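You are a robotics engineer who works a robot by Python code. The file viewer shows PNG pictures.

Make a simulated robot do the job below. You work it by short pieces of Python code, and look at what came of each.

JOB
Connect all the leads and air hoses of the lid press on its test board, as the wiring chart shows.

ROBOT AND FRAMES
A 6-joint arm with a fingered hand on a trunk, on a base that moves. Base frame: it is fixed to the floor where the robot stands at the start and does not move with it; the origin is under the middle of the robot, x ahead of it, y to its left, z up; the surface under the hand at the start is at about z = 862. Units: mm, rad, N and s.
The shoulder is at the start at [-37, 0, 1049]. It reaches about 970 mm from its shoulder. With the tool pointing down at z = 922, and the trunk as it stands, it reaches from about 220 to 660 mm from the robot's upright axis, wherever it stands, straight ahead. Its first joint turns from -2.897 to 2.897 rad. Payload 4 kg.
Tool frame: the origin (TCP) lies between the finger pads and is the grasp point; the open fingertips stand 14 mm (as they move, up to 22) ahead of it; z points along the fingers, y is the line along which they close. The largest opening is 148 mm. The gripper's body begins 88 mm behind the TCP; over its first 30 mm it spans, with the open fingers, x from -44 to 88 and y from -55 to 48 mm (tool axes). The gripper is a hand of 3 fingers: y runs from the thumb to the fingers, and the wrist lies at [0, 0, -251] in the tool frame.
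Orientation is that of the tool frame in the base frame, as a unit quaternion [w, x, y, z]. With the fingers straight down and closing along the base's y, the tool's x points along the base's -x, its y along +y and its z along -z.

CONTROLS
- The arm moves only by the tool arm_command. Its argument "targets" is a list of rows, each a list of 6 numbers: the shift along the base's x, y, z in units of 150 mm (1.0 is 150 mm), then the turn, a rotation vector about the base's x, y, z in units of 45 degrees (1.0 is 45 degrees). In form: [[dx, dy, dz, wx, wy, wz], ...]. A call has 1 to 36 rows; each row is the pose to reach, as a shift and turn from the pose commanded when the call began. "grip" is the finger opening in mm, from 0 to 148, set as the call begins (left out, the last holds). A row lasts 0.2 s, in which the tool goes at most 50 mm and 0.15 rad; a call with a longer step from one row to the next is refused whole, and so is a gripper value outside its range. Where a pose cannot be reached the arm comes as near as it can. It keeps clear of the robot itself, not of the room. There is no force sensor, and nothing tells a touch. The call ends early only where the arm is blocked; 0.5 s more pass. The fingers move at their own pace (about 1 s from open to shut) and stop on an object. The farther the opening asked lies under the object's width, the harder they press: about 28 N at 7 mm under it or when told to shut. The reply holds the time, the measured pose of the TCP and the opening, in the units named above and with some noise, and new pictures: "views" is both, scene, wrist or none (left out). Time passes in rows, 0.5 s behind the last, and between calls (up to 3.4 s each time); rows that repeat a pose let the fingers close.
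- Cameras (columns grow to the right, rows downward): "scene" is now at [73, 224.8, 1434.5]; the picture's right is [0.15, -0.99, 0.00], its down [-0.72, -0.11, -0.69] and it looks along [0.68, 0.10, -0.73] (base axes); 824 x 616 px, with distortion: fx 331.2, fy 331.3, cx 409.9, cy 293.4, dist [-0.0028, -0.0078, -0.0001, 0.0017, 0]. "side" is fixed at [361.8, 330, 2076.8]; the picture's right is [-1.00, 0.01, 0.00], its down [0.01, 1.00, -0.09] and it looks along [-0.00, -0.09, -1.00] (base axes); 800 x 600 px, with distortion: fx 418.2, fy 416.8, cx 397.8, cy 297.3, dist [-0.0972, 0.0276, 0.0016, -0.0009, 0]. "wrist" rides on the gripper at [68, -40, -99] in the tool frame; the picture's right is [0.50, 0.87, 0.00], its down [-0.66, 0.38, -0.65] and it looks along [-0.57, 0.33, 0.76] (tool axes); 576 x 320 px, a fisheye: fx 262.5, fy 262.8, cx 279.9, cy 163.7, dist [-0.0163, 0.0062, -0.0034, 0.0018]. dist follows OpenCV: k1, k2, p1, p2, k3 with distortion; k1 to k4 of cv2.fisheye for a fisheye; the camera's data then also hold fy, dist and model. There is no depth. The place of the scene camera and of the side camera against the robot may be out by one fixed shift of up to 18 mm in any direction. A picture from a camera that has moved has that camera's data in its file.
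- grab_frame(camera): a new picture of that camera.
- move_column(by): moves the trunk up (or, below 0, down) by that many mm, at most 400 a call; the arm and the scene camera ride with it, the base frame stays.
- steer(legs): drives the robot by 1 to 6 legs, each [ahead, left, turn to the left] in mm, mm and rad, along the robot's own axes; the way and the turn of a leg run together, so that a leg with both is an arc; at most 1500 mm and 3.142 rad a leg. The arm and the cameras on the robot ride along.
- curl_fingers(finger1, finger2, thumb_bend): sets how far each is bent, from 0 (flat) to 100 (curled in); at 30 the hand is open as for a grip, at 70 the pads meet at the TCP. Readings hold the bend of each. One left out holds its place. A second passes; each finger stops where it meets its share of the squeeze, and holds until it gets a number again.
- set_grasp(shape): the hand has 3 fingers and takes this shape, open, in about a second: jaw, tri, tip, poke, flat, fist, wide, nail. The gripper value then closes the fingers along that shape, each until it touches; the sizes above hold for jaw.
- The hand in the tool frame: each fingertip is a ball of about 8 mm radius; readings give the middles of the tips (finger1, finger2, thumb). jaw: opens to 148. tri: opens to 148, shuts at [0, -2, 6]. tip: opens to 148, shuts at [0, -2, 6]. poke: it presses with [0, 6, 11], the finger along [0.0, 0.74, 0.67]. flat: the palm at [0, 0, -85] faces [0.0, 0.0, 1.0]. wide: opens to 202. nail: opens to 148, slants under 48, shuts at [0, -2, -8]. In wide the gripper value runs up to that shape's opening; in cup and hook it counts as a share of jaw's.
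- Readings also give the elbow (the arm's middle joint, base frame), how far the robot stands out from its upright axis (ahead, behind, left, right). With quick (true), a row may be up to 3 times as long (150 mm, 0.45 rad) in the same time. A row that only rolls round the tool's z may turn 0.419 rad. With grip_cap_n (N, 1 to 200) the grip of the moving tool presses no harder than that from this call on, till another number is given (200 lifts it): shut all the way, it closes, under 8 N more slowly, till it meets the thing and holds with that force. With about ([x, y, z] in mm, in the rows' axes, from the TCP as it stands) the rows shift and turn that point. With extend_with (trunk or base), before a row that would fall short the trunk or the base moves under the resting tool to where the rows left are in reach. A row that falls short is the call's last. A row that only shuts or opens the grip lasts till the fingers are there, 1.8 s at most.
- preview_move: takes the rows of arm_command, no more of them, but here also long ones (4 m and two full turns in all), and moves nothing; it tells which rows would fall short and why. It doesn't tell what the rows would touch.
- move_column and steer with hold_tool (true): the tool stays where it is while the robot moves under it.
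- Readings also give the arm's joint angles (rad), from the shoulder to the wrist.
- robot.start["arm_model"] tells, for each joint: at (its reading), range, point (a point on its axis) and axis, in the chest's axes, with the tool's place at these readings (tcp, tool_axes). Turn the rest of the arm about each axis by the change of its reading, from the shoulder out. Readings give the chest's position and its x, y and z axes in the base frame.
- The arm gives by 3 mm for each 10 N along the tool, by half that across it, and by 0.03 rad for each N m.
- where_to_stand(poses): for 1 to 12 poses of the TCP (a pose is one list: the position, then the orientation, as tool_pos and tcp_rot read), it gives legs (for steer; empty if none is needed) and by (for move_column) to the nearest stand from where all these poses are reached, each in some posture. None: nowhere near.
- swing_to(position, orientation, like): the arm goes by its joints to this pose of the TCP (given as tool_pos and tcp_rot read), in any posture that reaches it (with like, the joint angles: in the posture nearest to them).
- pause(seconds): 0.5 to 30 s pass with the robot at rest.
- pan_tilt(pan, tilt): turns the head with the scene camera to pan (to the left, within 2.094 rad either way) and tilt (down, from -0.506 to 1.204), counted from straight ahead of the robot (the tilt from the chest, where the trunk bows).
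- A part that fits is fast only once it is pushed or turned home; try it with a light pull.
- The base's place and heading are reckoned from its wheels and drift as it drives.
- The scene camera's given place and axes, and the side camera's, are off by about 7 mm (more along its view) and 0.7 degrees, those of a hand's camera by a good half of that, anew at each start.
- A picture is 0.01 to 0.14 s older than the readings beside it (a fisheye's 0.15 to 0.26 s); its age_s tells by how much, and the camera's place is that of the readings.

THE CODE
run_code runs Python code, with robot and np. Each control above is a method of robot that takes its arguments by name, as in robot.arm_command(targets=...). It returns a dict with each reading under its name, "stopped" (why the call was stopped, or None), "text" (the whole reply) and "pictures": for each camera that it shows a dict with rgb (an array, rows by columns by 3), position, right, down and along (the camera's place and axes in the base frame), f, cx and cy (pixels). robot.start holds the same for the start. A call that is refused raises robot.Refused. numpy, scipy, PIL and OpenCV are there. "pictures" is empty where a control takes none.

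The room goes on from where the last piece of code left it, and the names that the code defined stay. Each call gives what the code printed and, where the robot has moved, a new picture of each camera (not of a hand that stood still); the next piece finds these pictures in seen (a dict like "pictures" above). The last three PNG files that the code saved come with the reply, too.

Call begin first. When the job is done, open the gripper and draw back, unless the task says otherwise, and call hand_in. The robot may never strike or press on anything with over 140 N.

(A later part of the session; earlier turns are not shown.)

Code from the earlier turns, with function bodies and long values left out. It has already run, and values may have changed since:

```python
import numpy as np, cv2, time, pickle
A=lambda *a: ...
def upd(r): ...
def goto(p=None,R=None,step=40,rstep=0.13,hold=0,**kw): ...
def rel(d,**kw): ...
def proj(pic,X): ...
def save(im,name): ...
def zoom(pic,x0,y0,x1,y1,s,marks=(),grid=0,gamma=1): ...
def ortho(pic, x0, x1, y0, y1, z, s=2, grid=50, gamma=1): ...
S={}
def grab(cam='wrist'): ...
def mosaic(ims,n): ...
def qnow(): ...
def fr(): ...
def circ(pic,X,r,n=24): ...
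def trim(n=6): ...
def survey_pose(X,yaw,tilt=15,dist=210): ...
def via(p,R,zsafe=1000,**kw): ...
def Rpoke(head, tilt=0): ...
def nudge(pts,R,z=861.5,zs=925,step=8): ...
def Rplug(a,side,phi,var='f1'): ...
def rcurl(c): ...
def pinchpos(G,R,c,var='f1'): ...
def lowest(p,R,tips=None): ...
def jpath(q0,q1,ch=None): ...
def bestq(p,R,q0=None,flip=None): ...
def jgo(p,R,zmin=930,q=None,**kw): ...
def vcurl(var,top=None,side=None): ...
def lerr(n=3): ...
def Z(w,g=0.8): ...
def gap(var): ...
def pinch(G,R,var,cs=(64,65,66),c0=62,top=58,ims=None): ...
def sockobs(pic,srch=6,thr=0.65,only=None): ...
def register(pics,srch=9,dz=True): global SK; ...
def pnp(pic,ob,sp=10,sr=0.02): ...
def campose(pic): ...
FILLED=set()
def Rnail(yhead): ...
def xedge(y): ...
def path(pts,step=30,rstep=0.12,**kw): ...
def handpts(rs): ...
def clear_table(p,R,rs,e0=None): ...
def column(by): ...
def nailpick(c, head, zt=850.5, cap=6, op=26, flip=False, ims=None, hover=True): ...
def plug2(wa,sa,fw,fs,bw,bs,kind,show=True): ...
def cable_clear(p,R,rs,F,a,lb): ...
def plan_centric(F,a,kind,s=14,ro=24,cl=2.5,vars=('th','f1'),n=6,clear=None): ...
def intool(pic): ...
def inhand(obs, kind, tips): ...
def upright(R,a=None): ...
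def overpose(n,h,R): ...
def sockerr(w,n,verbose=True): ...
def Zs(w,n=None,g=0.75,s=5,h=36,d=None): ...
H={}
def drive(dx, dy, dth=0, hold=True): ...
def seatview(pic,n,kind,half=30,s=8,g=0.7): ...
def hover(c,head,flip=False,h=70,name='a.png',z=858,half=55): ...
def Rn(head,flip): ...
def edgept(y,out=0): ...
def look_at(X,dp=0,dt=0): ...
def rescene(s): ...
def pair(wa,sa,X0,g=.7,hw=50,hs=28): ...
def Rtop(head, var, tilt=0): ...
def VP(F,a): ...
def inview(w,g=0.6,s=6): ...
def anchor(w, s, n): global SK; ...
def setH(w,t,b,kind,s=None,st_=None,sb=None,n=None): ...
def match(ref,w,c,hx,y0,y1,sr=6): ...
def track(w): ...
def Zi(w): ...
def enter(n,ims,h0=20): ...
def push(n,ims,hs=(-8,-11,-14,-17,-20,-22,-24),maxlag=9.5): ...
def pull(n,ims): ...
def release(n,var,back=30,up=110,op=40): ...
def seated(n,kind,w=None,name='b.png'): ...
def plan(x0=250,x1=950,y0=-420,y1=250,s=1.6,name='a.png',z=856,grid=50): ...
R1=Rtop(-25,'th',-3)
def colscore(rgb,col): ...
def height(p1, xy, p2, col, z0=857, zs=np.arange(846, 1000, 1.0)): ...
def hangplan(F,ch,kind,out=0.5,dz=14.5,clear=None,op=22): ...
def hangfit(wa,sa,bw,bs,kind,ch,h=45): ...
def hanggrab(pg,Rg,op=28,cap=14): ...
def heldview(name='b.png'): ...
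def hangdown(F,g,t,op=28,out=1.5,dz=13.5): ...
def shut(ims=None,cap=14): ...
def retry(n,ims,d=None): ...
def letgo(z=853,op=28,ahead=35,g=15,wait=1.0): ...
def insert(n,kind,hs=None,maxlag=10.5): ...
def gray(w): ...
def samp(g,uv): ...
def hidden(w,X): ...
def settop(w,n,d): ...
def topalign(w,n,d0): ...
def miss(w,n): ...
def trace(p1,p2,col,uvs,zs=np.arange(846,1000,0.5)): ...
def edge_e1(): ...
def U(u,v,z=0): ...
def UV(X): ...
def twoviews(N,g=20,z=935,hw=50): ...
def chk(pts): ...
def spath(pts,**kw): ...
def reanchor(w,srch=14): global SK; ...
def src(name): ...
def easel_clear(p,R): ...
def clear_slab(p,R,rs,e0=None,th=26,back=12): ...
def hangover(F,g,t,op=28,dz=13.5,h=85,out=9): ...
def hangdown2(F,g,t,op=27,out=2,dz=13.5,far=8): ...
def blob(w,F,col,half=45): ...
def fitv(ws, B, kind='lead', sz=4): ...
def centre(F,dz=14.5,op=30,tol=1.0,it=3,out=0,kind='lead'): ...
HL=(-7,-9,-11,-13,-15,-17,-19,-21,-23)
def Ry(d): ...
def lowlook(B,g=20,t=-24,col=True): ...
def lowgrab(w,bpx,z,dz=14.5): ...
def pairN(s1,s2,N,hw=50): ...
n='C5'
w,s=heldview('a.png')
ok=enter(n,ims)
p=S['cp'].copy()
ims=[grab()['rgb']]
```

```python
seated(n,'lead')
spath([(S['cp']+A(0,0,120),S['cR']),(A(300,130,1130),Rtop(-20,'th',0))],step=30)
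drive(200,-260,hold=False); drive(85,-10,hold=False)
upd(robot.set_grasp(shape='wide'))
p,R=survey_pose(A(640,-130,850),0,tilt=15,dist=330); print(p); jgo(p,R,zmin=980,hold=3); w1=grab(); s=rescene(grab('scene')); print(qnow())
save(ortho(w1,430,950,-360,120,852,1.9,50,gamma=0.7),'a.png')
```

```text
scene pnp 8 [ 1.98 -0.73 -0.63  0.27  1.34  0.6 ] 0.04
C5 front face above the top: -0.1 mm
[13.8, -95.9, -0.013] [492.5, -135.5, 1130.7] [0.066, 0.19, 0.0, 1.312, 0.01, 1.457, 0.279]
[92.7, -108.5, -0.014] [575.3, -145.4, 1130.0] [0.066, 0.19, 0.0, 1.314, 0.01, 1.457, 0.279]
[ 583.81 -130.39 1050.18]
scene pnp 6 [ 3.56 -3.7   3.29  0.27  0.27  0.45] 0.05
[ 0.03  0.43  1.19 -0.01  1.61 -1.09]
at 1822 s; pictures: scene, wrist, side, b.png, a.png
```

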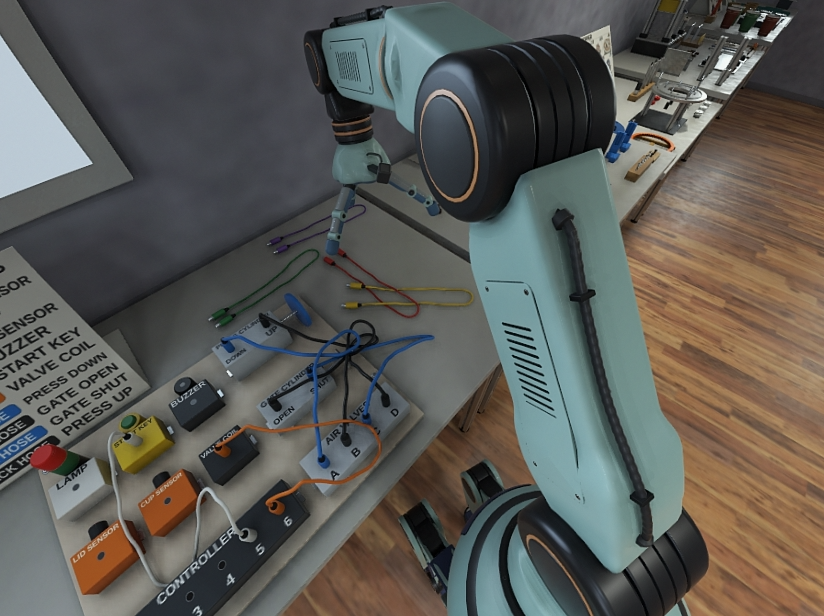

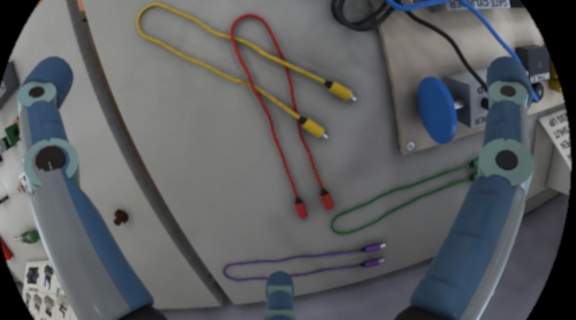

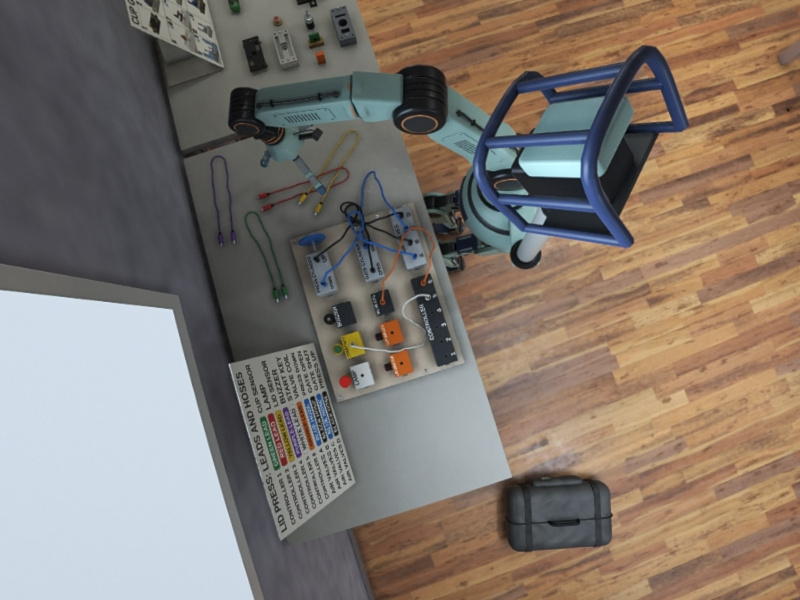

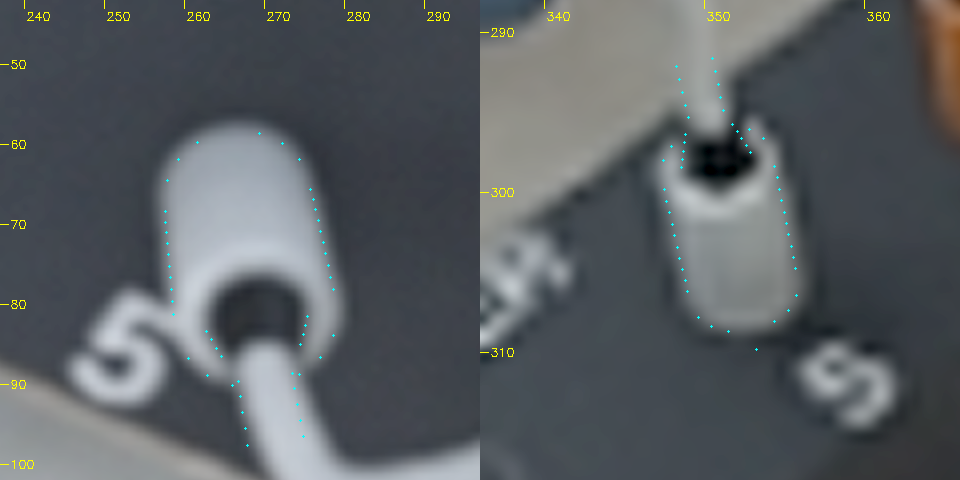

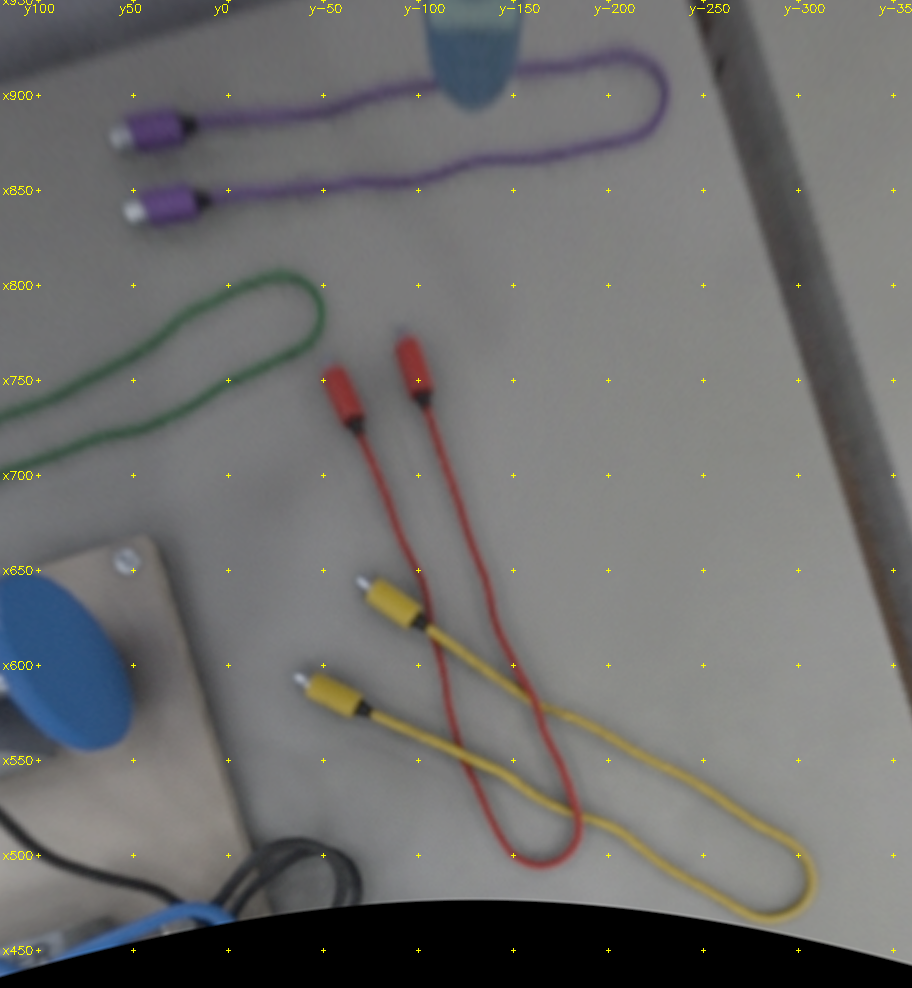

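```python
upd(robot.set_grasp(shape='nail')); goto(grip=22,hold=2)
w=hover((662,-127),17,True,h=70,z=852.2,half=60); print(qnow())
```

```text
[0.   0.58 1.27 0.   1.11 1.26]
at 1831 s; pictures: scene, wrist, side, a.png
```

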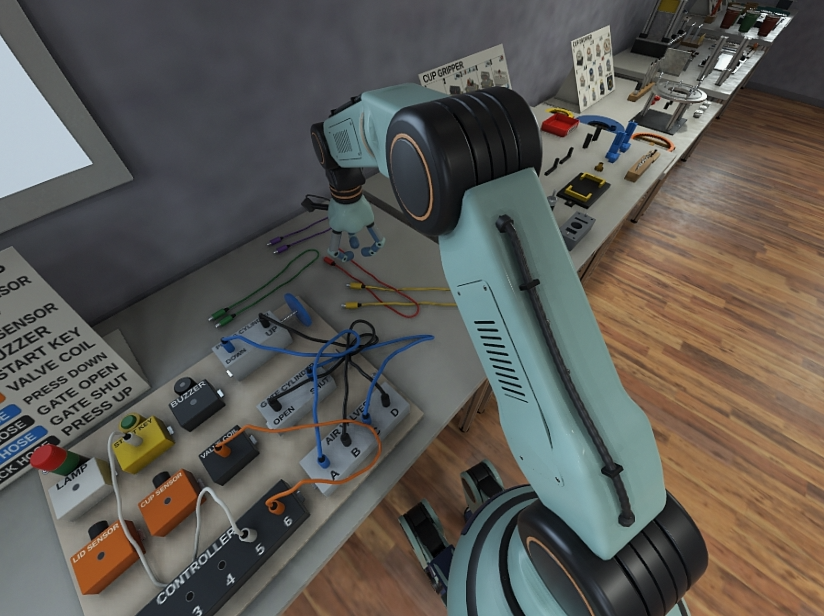

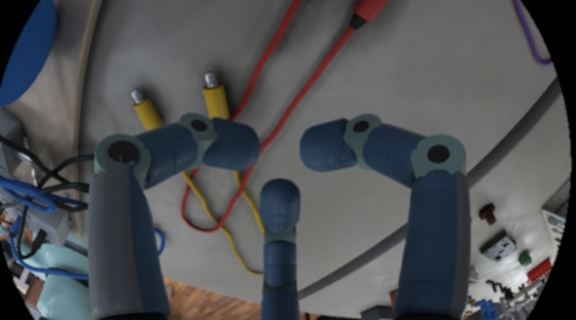

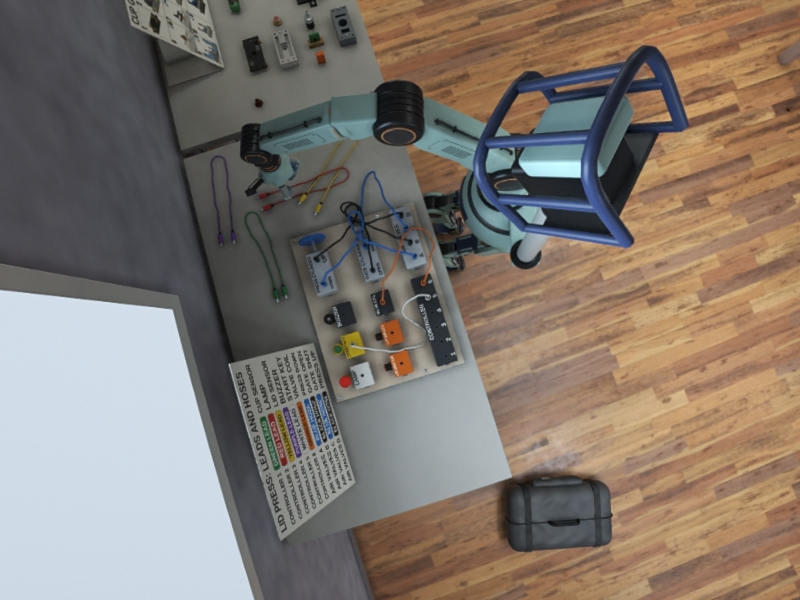

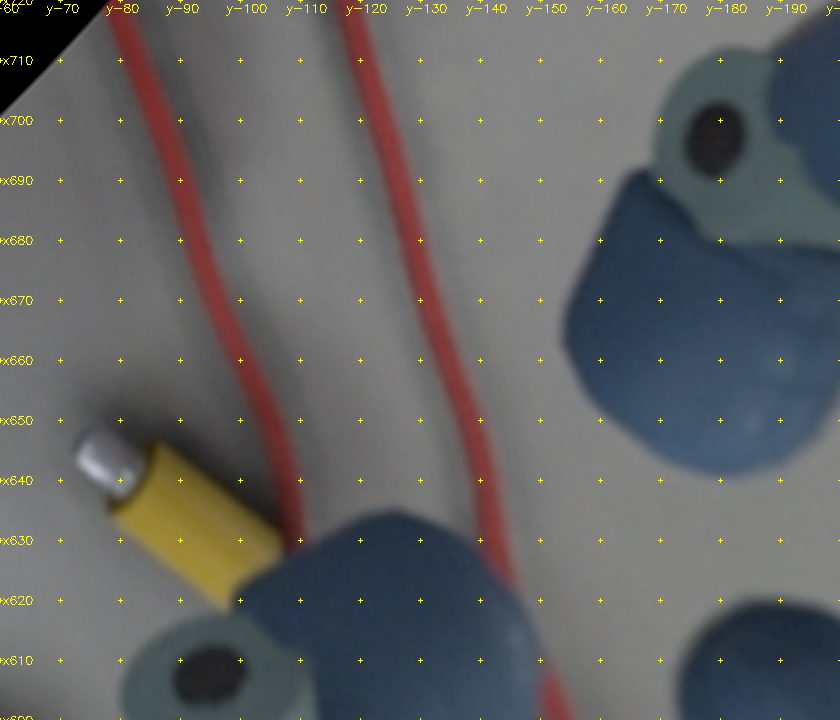

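```python
ims=[]
nailpick((666,-130.5),17,zt=848,flip=True,op=20,cap=7,ims=ims)
for k in range(3): rel([0,0,8],step=8)
goto(hold=2); ims.append(Z(grab())); fr()
save(mosaic(ims,3),'a.png')
```

```text
e [1.18 0.47 2.17] down [-1.32 -1.2   1.  ]
r [16.91 17.51 18.4 ] z [-8.8 -9.1 -7.6] bend [70.0, 71.0, 58.0] world z [857.76 858.11 856.64]
width 0.6
r [8.62 8.72 8.6 ] z [-8.  -7.9 -7.2] bend [74.0, 74.0, 63.0] world z [858.31 858.18 857.51]
r [8.62 8.72 8.6 ] z [-8.  -7.9 -7.2] bend [74.0, 74.0, 63.0] world z [879.51 879.38 878.71]
at 1840 s; pictures: scene, wrist, side, a.png
```

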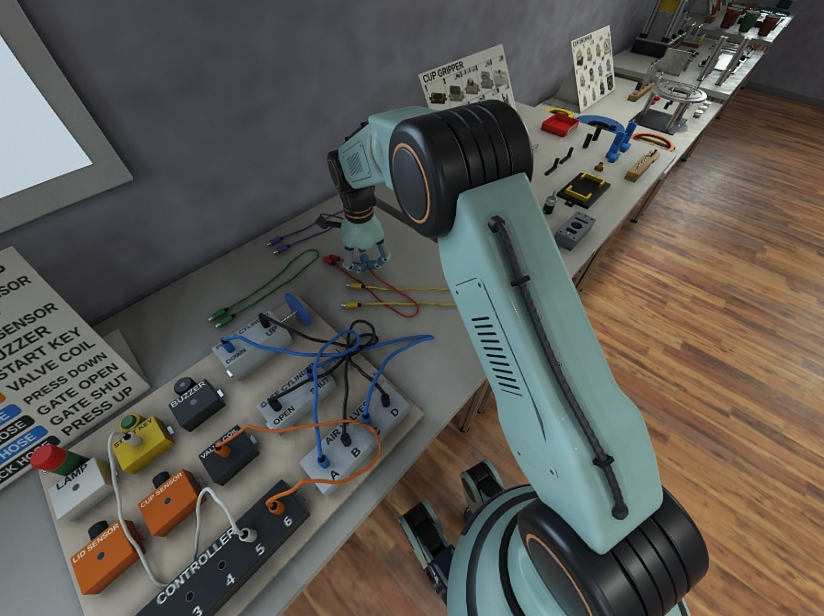

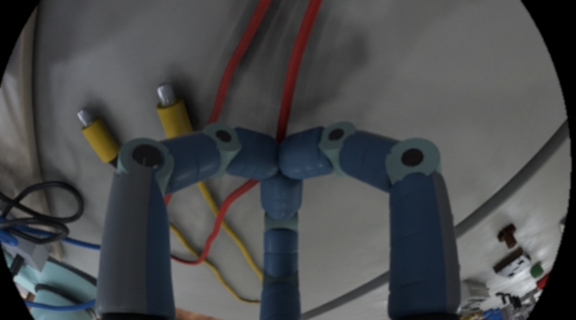

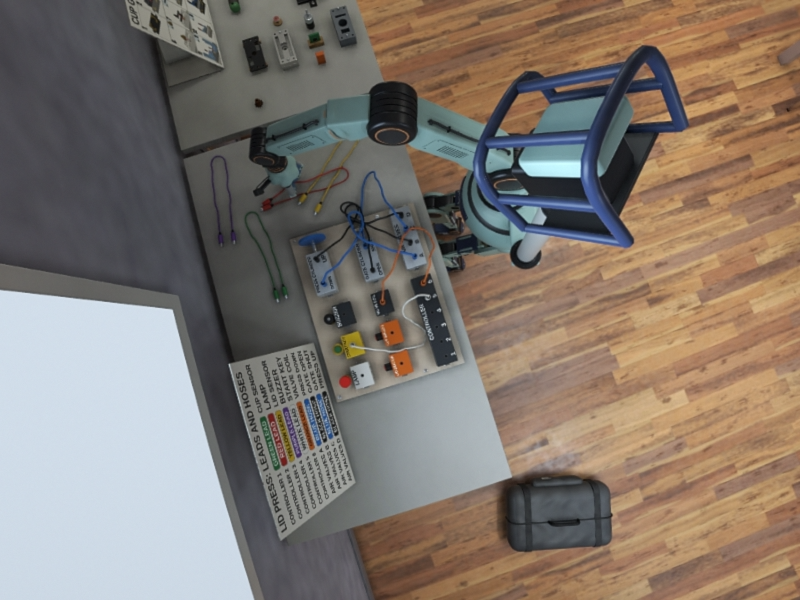

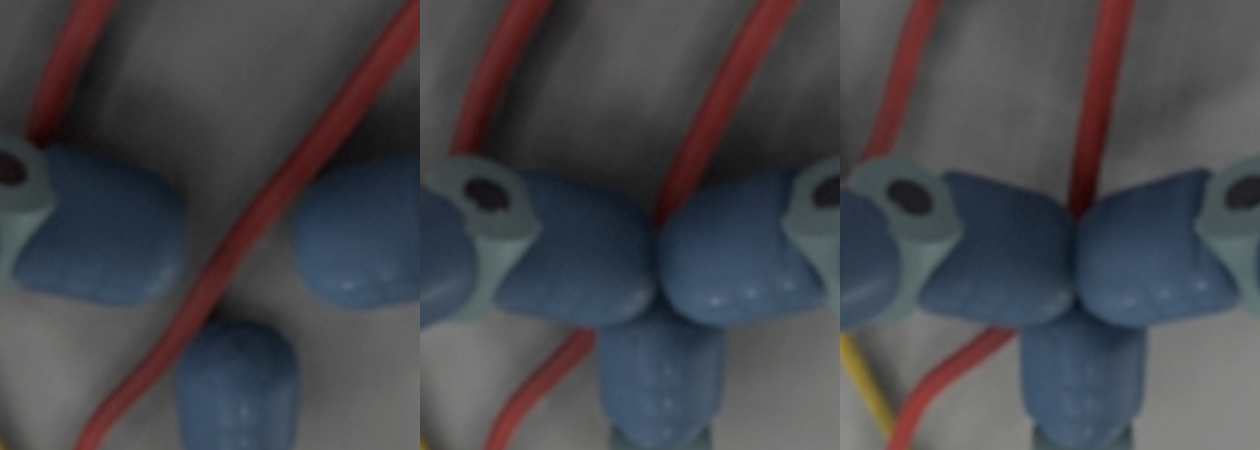

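```python
R0=Rn(17,True)
spath([(A(640,-140,960),R0),(A(570,-150,1120),Ry(-10)@R0)],step=14); goto(hold=1)
s=grab('scene'); im1=s['rgb'][100:400,200:560]
spath([(A(540,-150,1240),Ry(-20)@R0)],step=10); goto(hold=1)
s=grab('scene'); im2=s['rgb'][100:400,200:560]
spath([(A(520,-170,1370),Ry(-28)@R0)],step=10); goto(hold=3); fr()
s=grab('scene'); save(cv2.resize(np.hstack([im1,im2,s['rgb'][100:400,200:560]]),None,fx=1.6,fy=1.6,interpolation=cv2.INTER_CUBIC),'a.png')
```

```text
r [7.86 7.98 8.1 ] z [-7. -7. -8.] bend [74.0, 74.0, 63.0] world z [1381.9  1376.33 1378.02]
at 1853 s; pictures: scene, wrist, side, a.png
```

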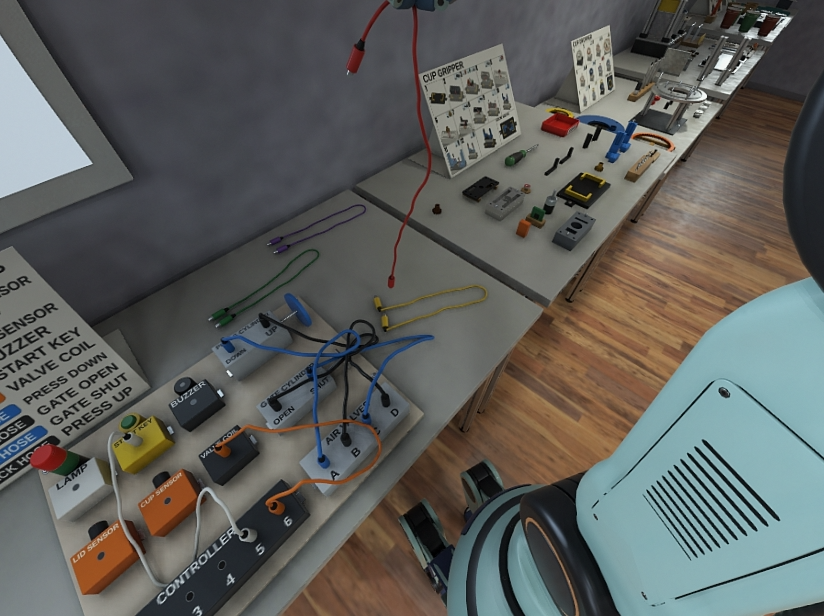

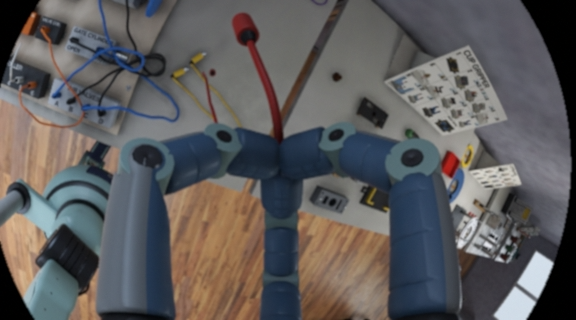

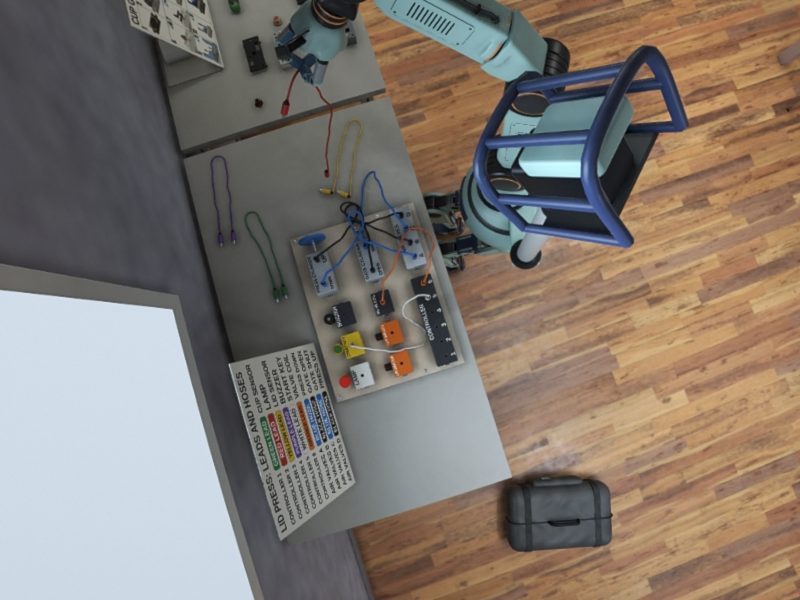

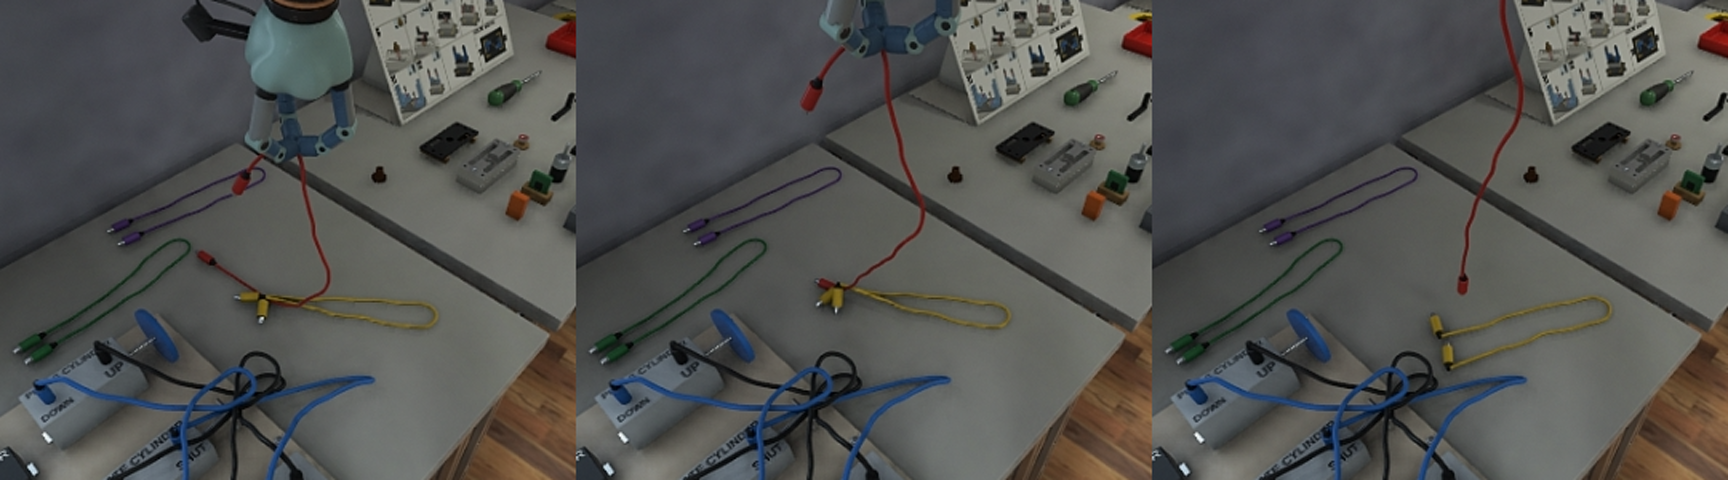

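```python
spath([(A(420,-255,1370),Ry(-28)@R0)],step=12)
drive(-170,0,hold=False); print(UV(S['p']))
R1=Rn(0,True)
spath([(A(262,-255,1250),Ry(-20)@R1),(A(310,-240,1120),Ry(-8)@R1),(A(480,-190,1040),R1)],step=14); goto(hold=1); print(qnow())
drive(185,0)
spath([(A(630,-143,960),R1)],step=12); goto(hold=3)
s=rescene(grab('scene')); w=grab(); print(S['r']['head pan, tilt'])
```

```text
would fall short: row 1 (row 1: the arm would meet the robot's body; short by 62.0 mm and 0.0 rad; the last pose is in reach with the trunk moved by -50.0 mm; with extend_with the robot looks for a place from which the rows are in reach)
fingertips at the last pose, as now bent (base frame): [[423.0, -257.0, 1382.0], [413.0, -261.0, 1375.0], [414.0, -247.0, 1377.0]]
Traceback (most recent call last):
  File "code263", line 1, in <module>
    spath([(A(420,-255,1370),Ry(-28)@R0)],step=12)
    ~~~~~^^^^^^^^^^^^^^^^^^^^^^^^^^^^^^^^^^^^^^^^^
Stop
at 1857 s; pictures: scene, wrist, side
```

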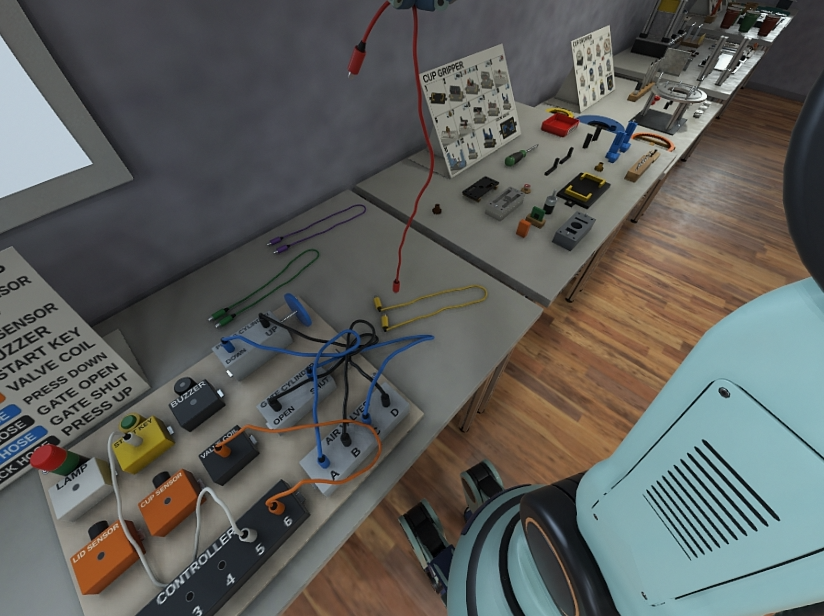

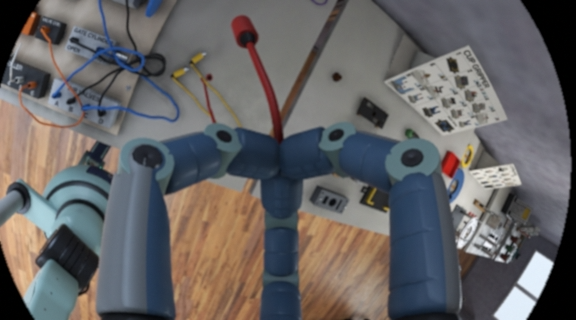

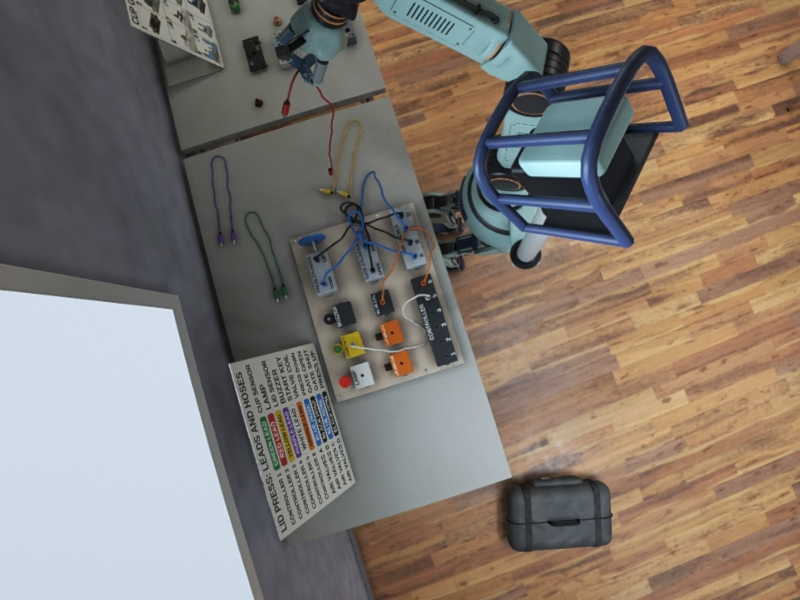

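```python
drive(-265,-80,hold=False); print(UV(S['p']))
R1=Rn(0,True)
spath([(A(262,-252,1250),Ry(-20)@R1),(A(310,-240,1120),Ry(-8)@R1),(A(410,-210,1070),R1)],step=14); goto(hold=1); print(qnow())
drive(170,60)
spath([(A(520,-178,1020),R1)],step=12)
drive(110,0)
spath([(A(630,-143,960),R1)],step=12); goto(hold=3)
s=rescene(grab('scene')); w=grab(); print(S['r']['head pan, tilt'])
```

```text
[-172.6, -191.8, -0.009] [248.1, -249.3, 1372.9] [0.236, -0.157, 0.0, 1.147, 0.155, 1.496, 1.063]
[ -75.3 -310.4 1372.9]
[0.03 0.54 0.93 0.   1.5  1.54]
[-4.4, -133.8, -0.009] [410.4, -210.1, 1068.6] [0.192, 0.056, 0.0, 1.693, 0.038, 1.222, 1.36]
[106.1, -129.5, -0.008] [520.1, -177.6, 1019.9] [0.108, 0.077, 0.0, 1.805, 0.019, 1.08, 1.445]
scene pnp 5 [ 4.01 -3.48  3.2   0.4   0.19  0.32] 0.06
[-0.522, 0.887]
at 1883 s; pictures: scene, wrist, side
```

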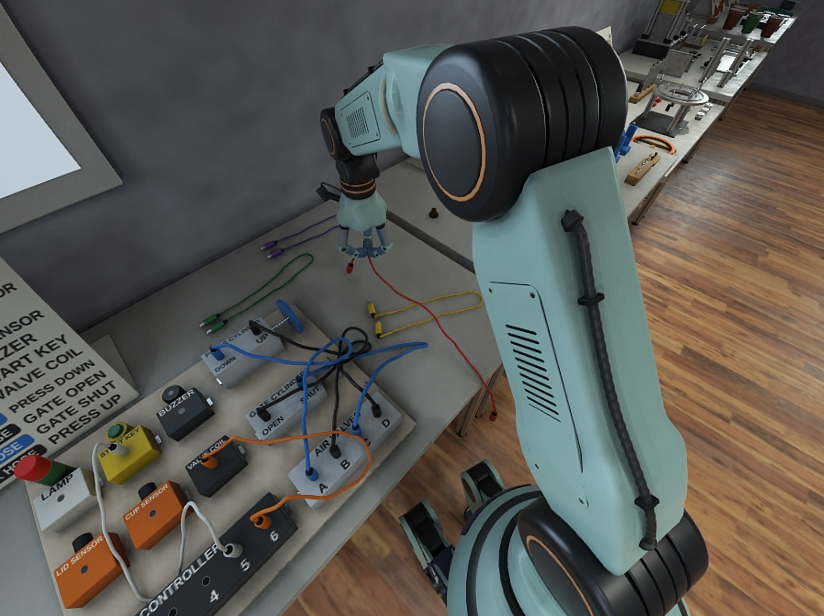

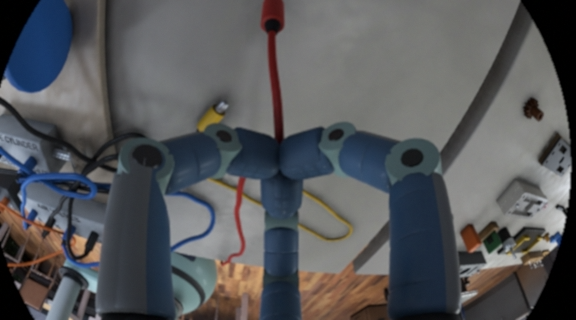

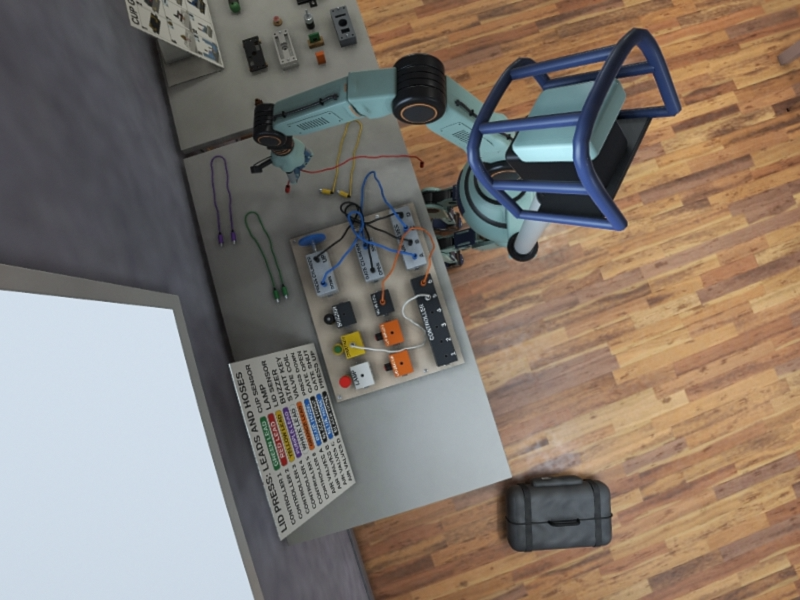

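```python
code='''
def edgeview(N,hw=40):
    s=rescene(grab('scene')); c=proj(s,N)[0]; return s,zoom(s,int(c[0])-hw,int(c[1])-hw,int(c[0])+hw,int(c[1])+hw,5,grid=10,gamma=0.8)
def cagetest(N):
    p=S['cp'].copy(); goto([p[0],p[1],850],step=4,hold=1); s,a=edgeview(N); w0=grab()['rgb']
    goto(grip=12,hold=4); s,b=edgeview(N); upd(robot.pause(seconds=3)); s,c=edgeview(N); w1=grab()['rgb']
    save(np.hstack([a,b,c]),'a.png'); save(np.hstack([w0,w1]),'b.png'); return s
'''
open('lib18.py','a').write(code); exec(code)
spath([(A(660,-133,925),R1),(A(674,-129,885),R1),(A(680,-127,860),R1)],step=7)
s1=cagetest(A(305,-235,830))
```

```text
scene pnp 5 [ 3.99 -3.56  3.22  0.32  0.19  0.34] 0.05
scene pnp 5 [ 4.07 -3.47  3.28  0.37  0.17  0.35] 0.06
scene pnp 5 [ 4.01 -3.47  3.24  0.39  0.19  0.32] 0.06
at 1893 s; pictures: scene, wrist, side, a.png, b.png
```

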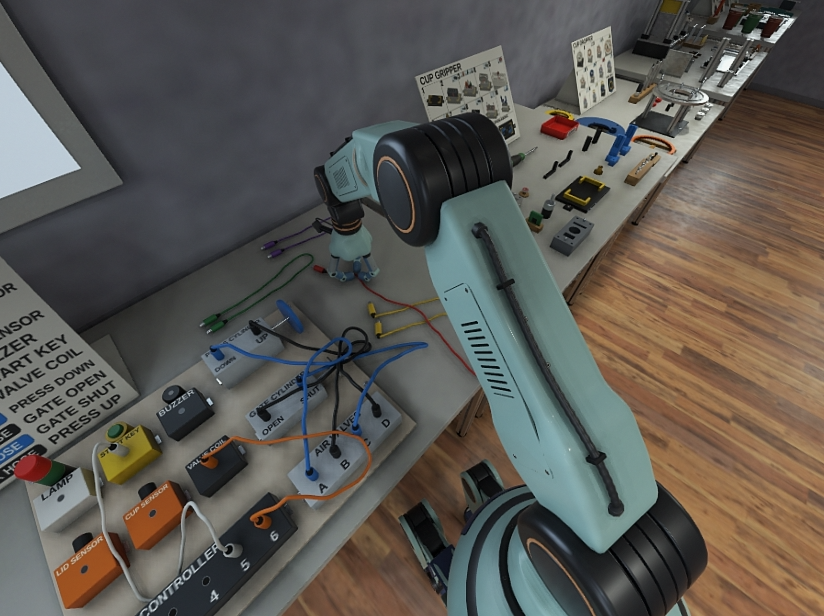

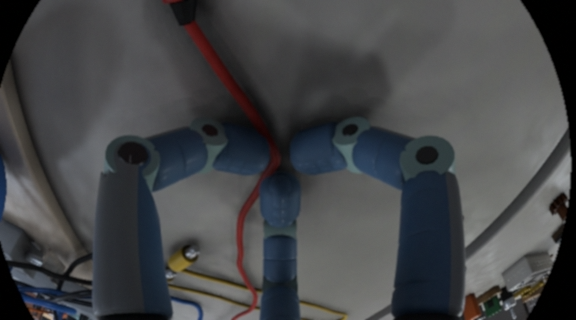

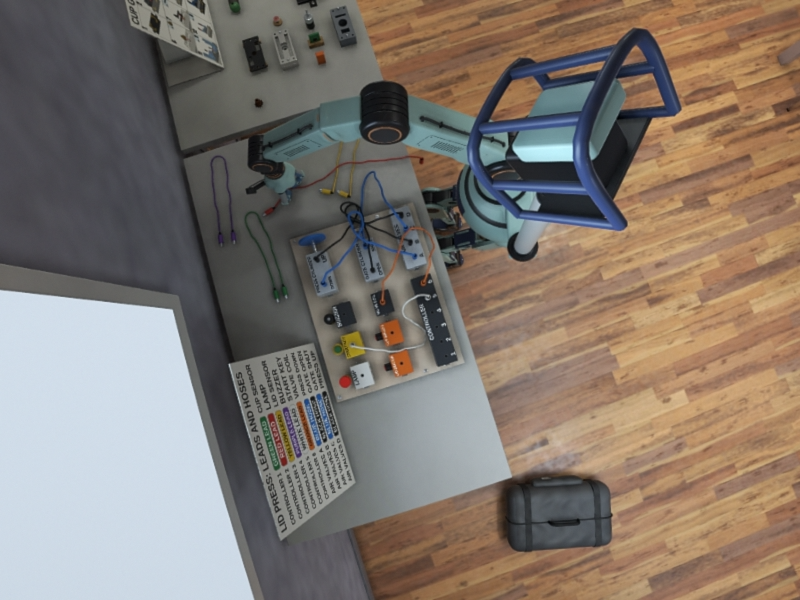

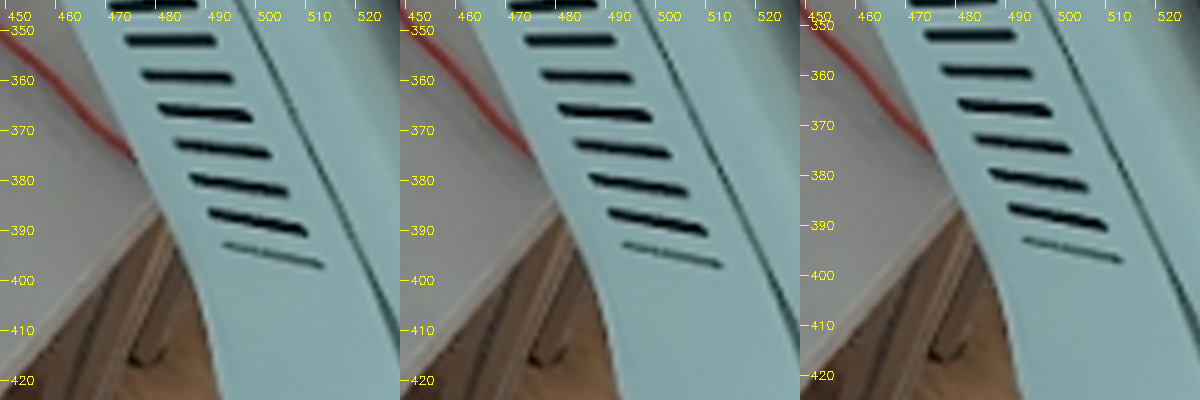

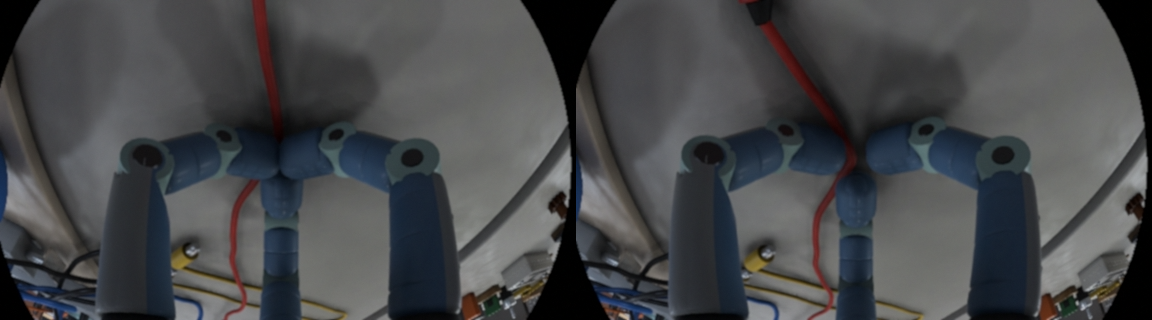

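```python
w0=grab(); goto(grip=17,hold=4); upd(robot.pause(seconds=2)); w1=grab()
save(np.hstack([zoom(w_,160,0,340,260,3.5,grid=20,gamma=0.6) for w_ in (w0,w1)]),'a.png')
sd=grab('side'); save(zoom(sd,380,130,450,190,10,grid=10,gamma=0.8),'b.png')
```

```text
at 1896 s; pictures: scene, wrist, side, a.png, b.png
```

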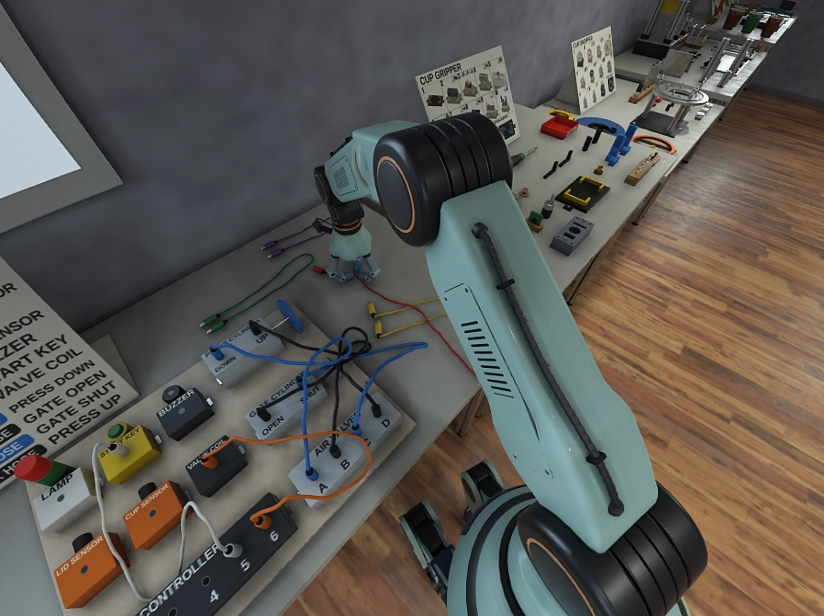

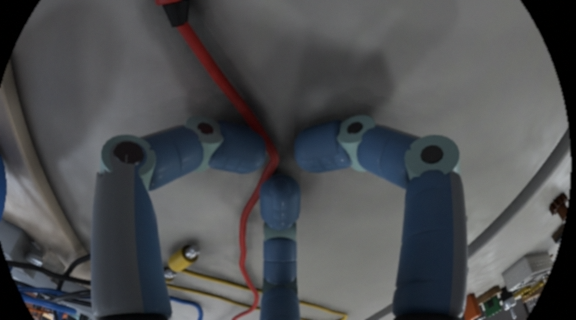

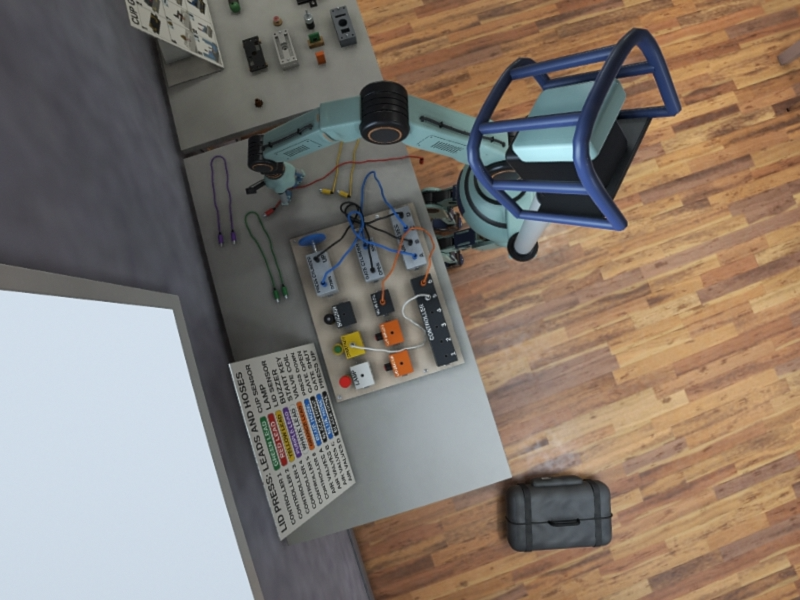

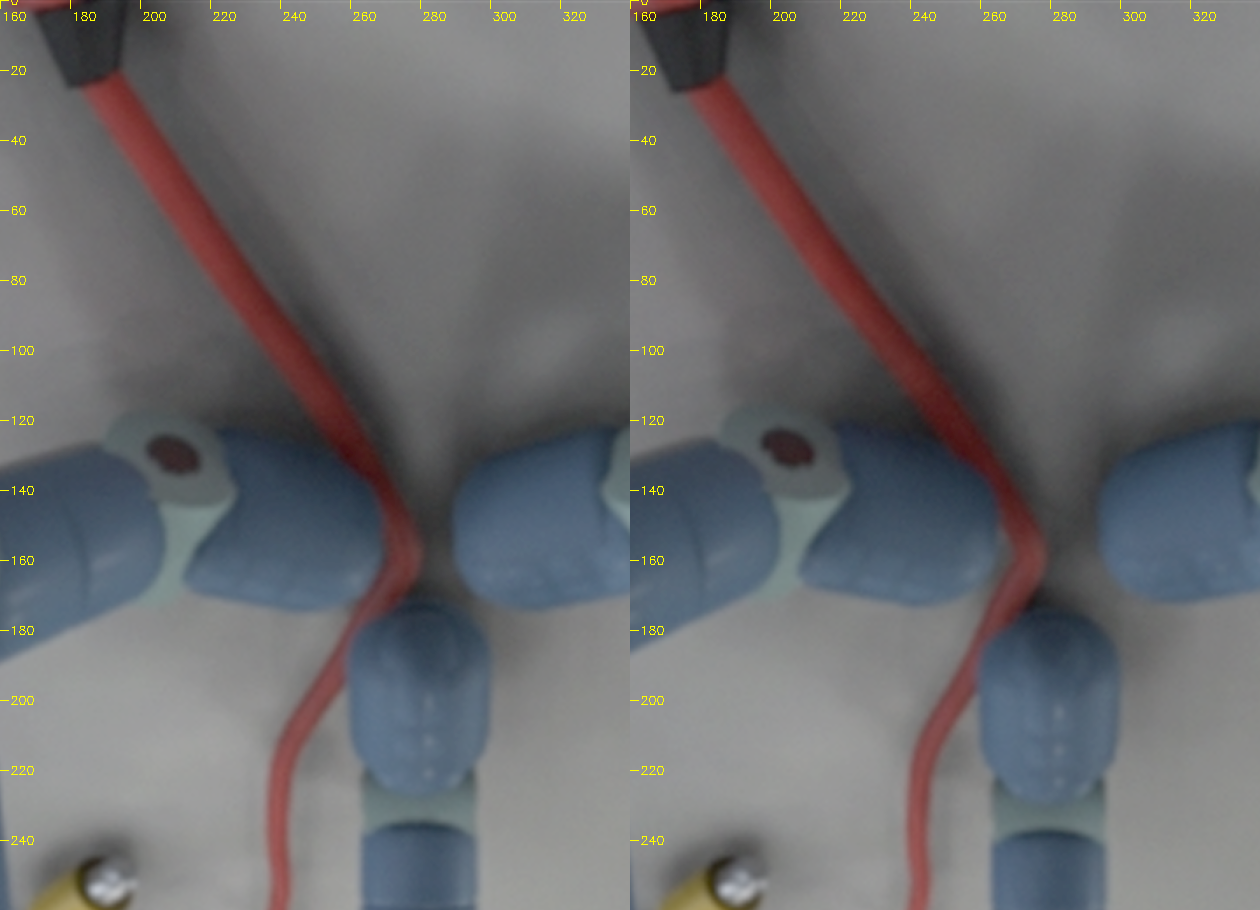

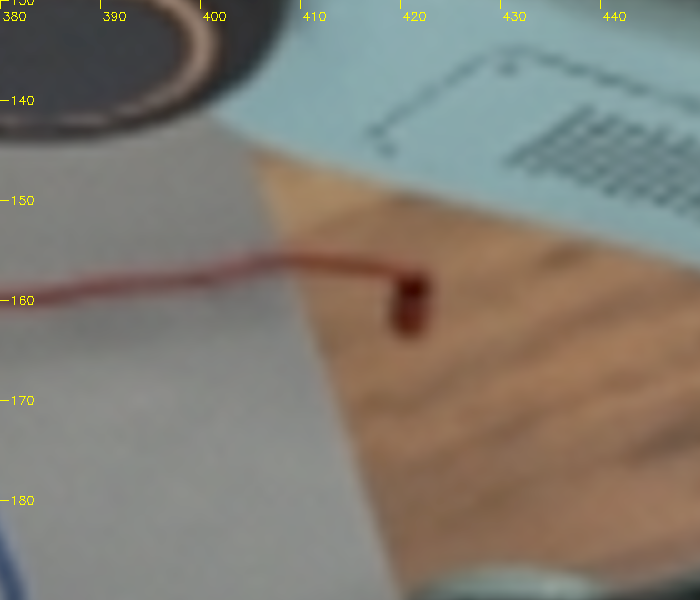

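```python
p=S['cp'].copy(); goto(grip=22,hold=3); goto(p+A(0,0,14),step=4,hold=2); goto(p+A(-10,0,70),step=14,hold=2)
spath([(A(560,-150,1040),Rn(0,True)),(A(480,-200,1060),Rtop(17,'th',-10))],step=30); upd(robot.set_grasp(shape='jaw'))
s1=rescene(grab('scene')); w1=grab()
drive(-330,-90,hold=False)
s2=rescene(grab('scene')); w2=grab()
pairN(s1,s2,A(288,-225,820),hw=45)
```

```text
scene pnp 5 [ 4.01 -3.5   3.2   0.4   0.19  0.32] 0.05
[-220.0, -216.9, -0.005] [156.7, -288.8, 1060.0] [0.25, -0.14, 0.0, 1.977, 0.164, 0.986, -0.63]
scene pnp 8 [ 6.23 -1.19  0.32  0.29  0.28 -0.01] 0.03
at 1908 s; pictures: scene, wrist, side, a.png
```

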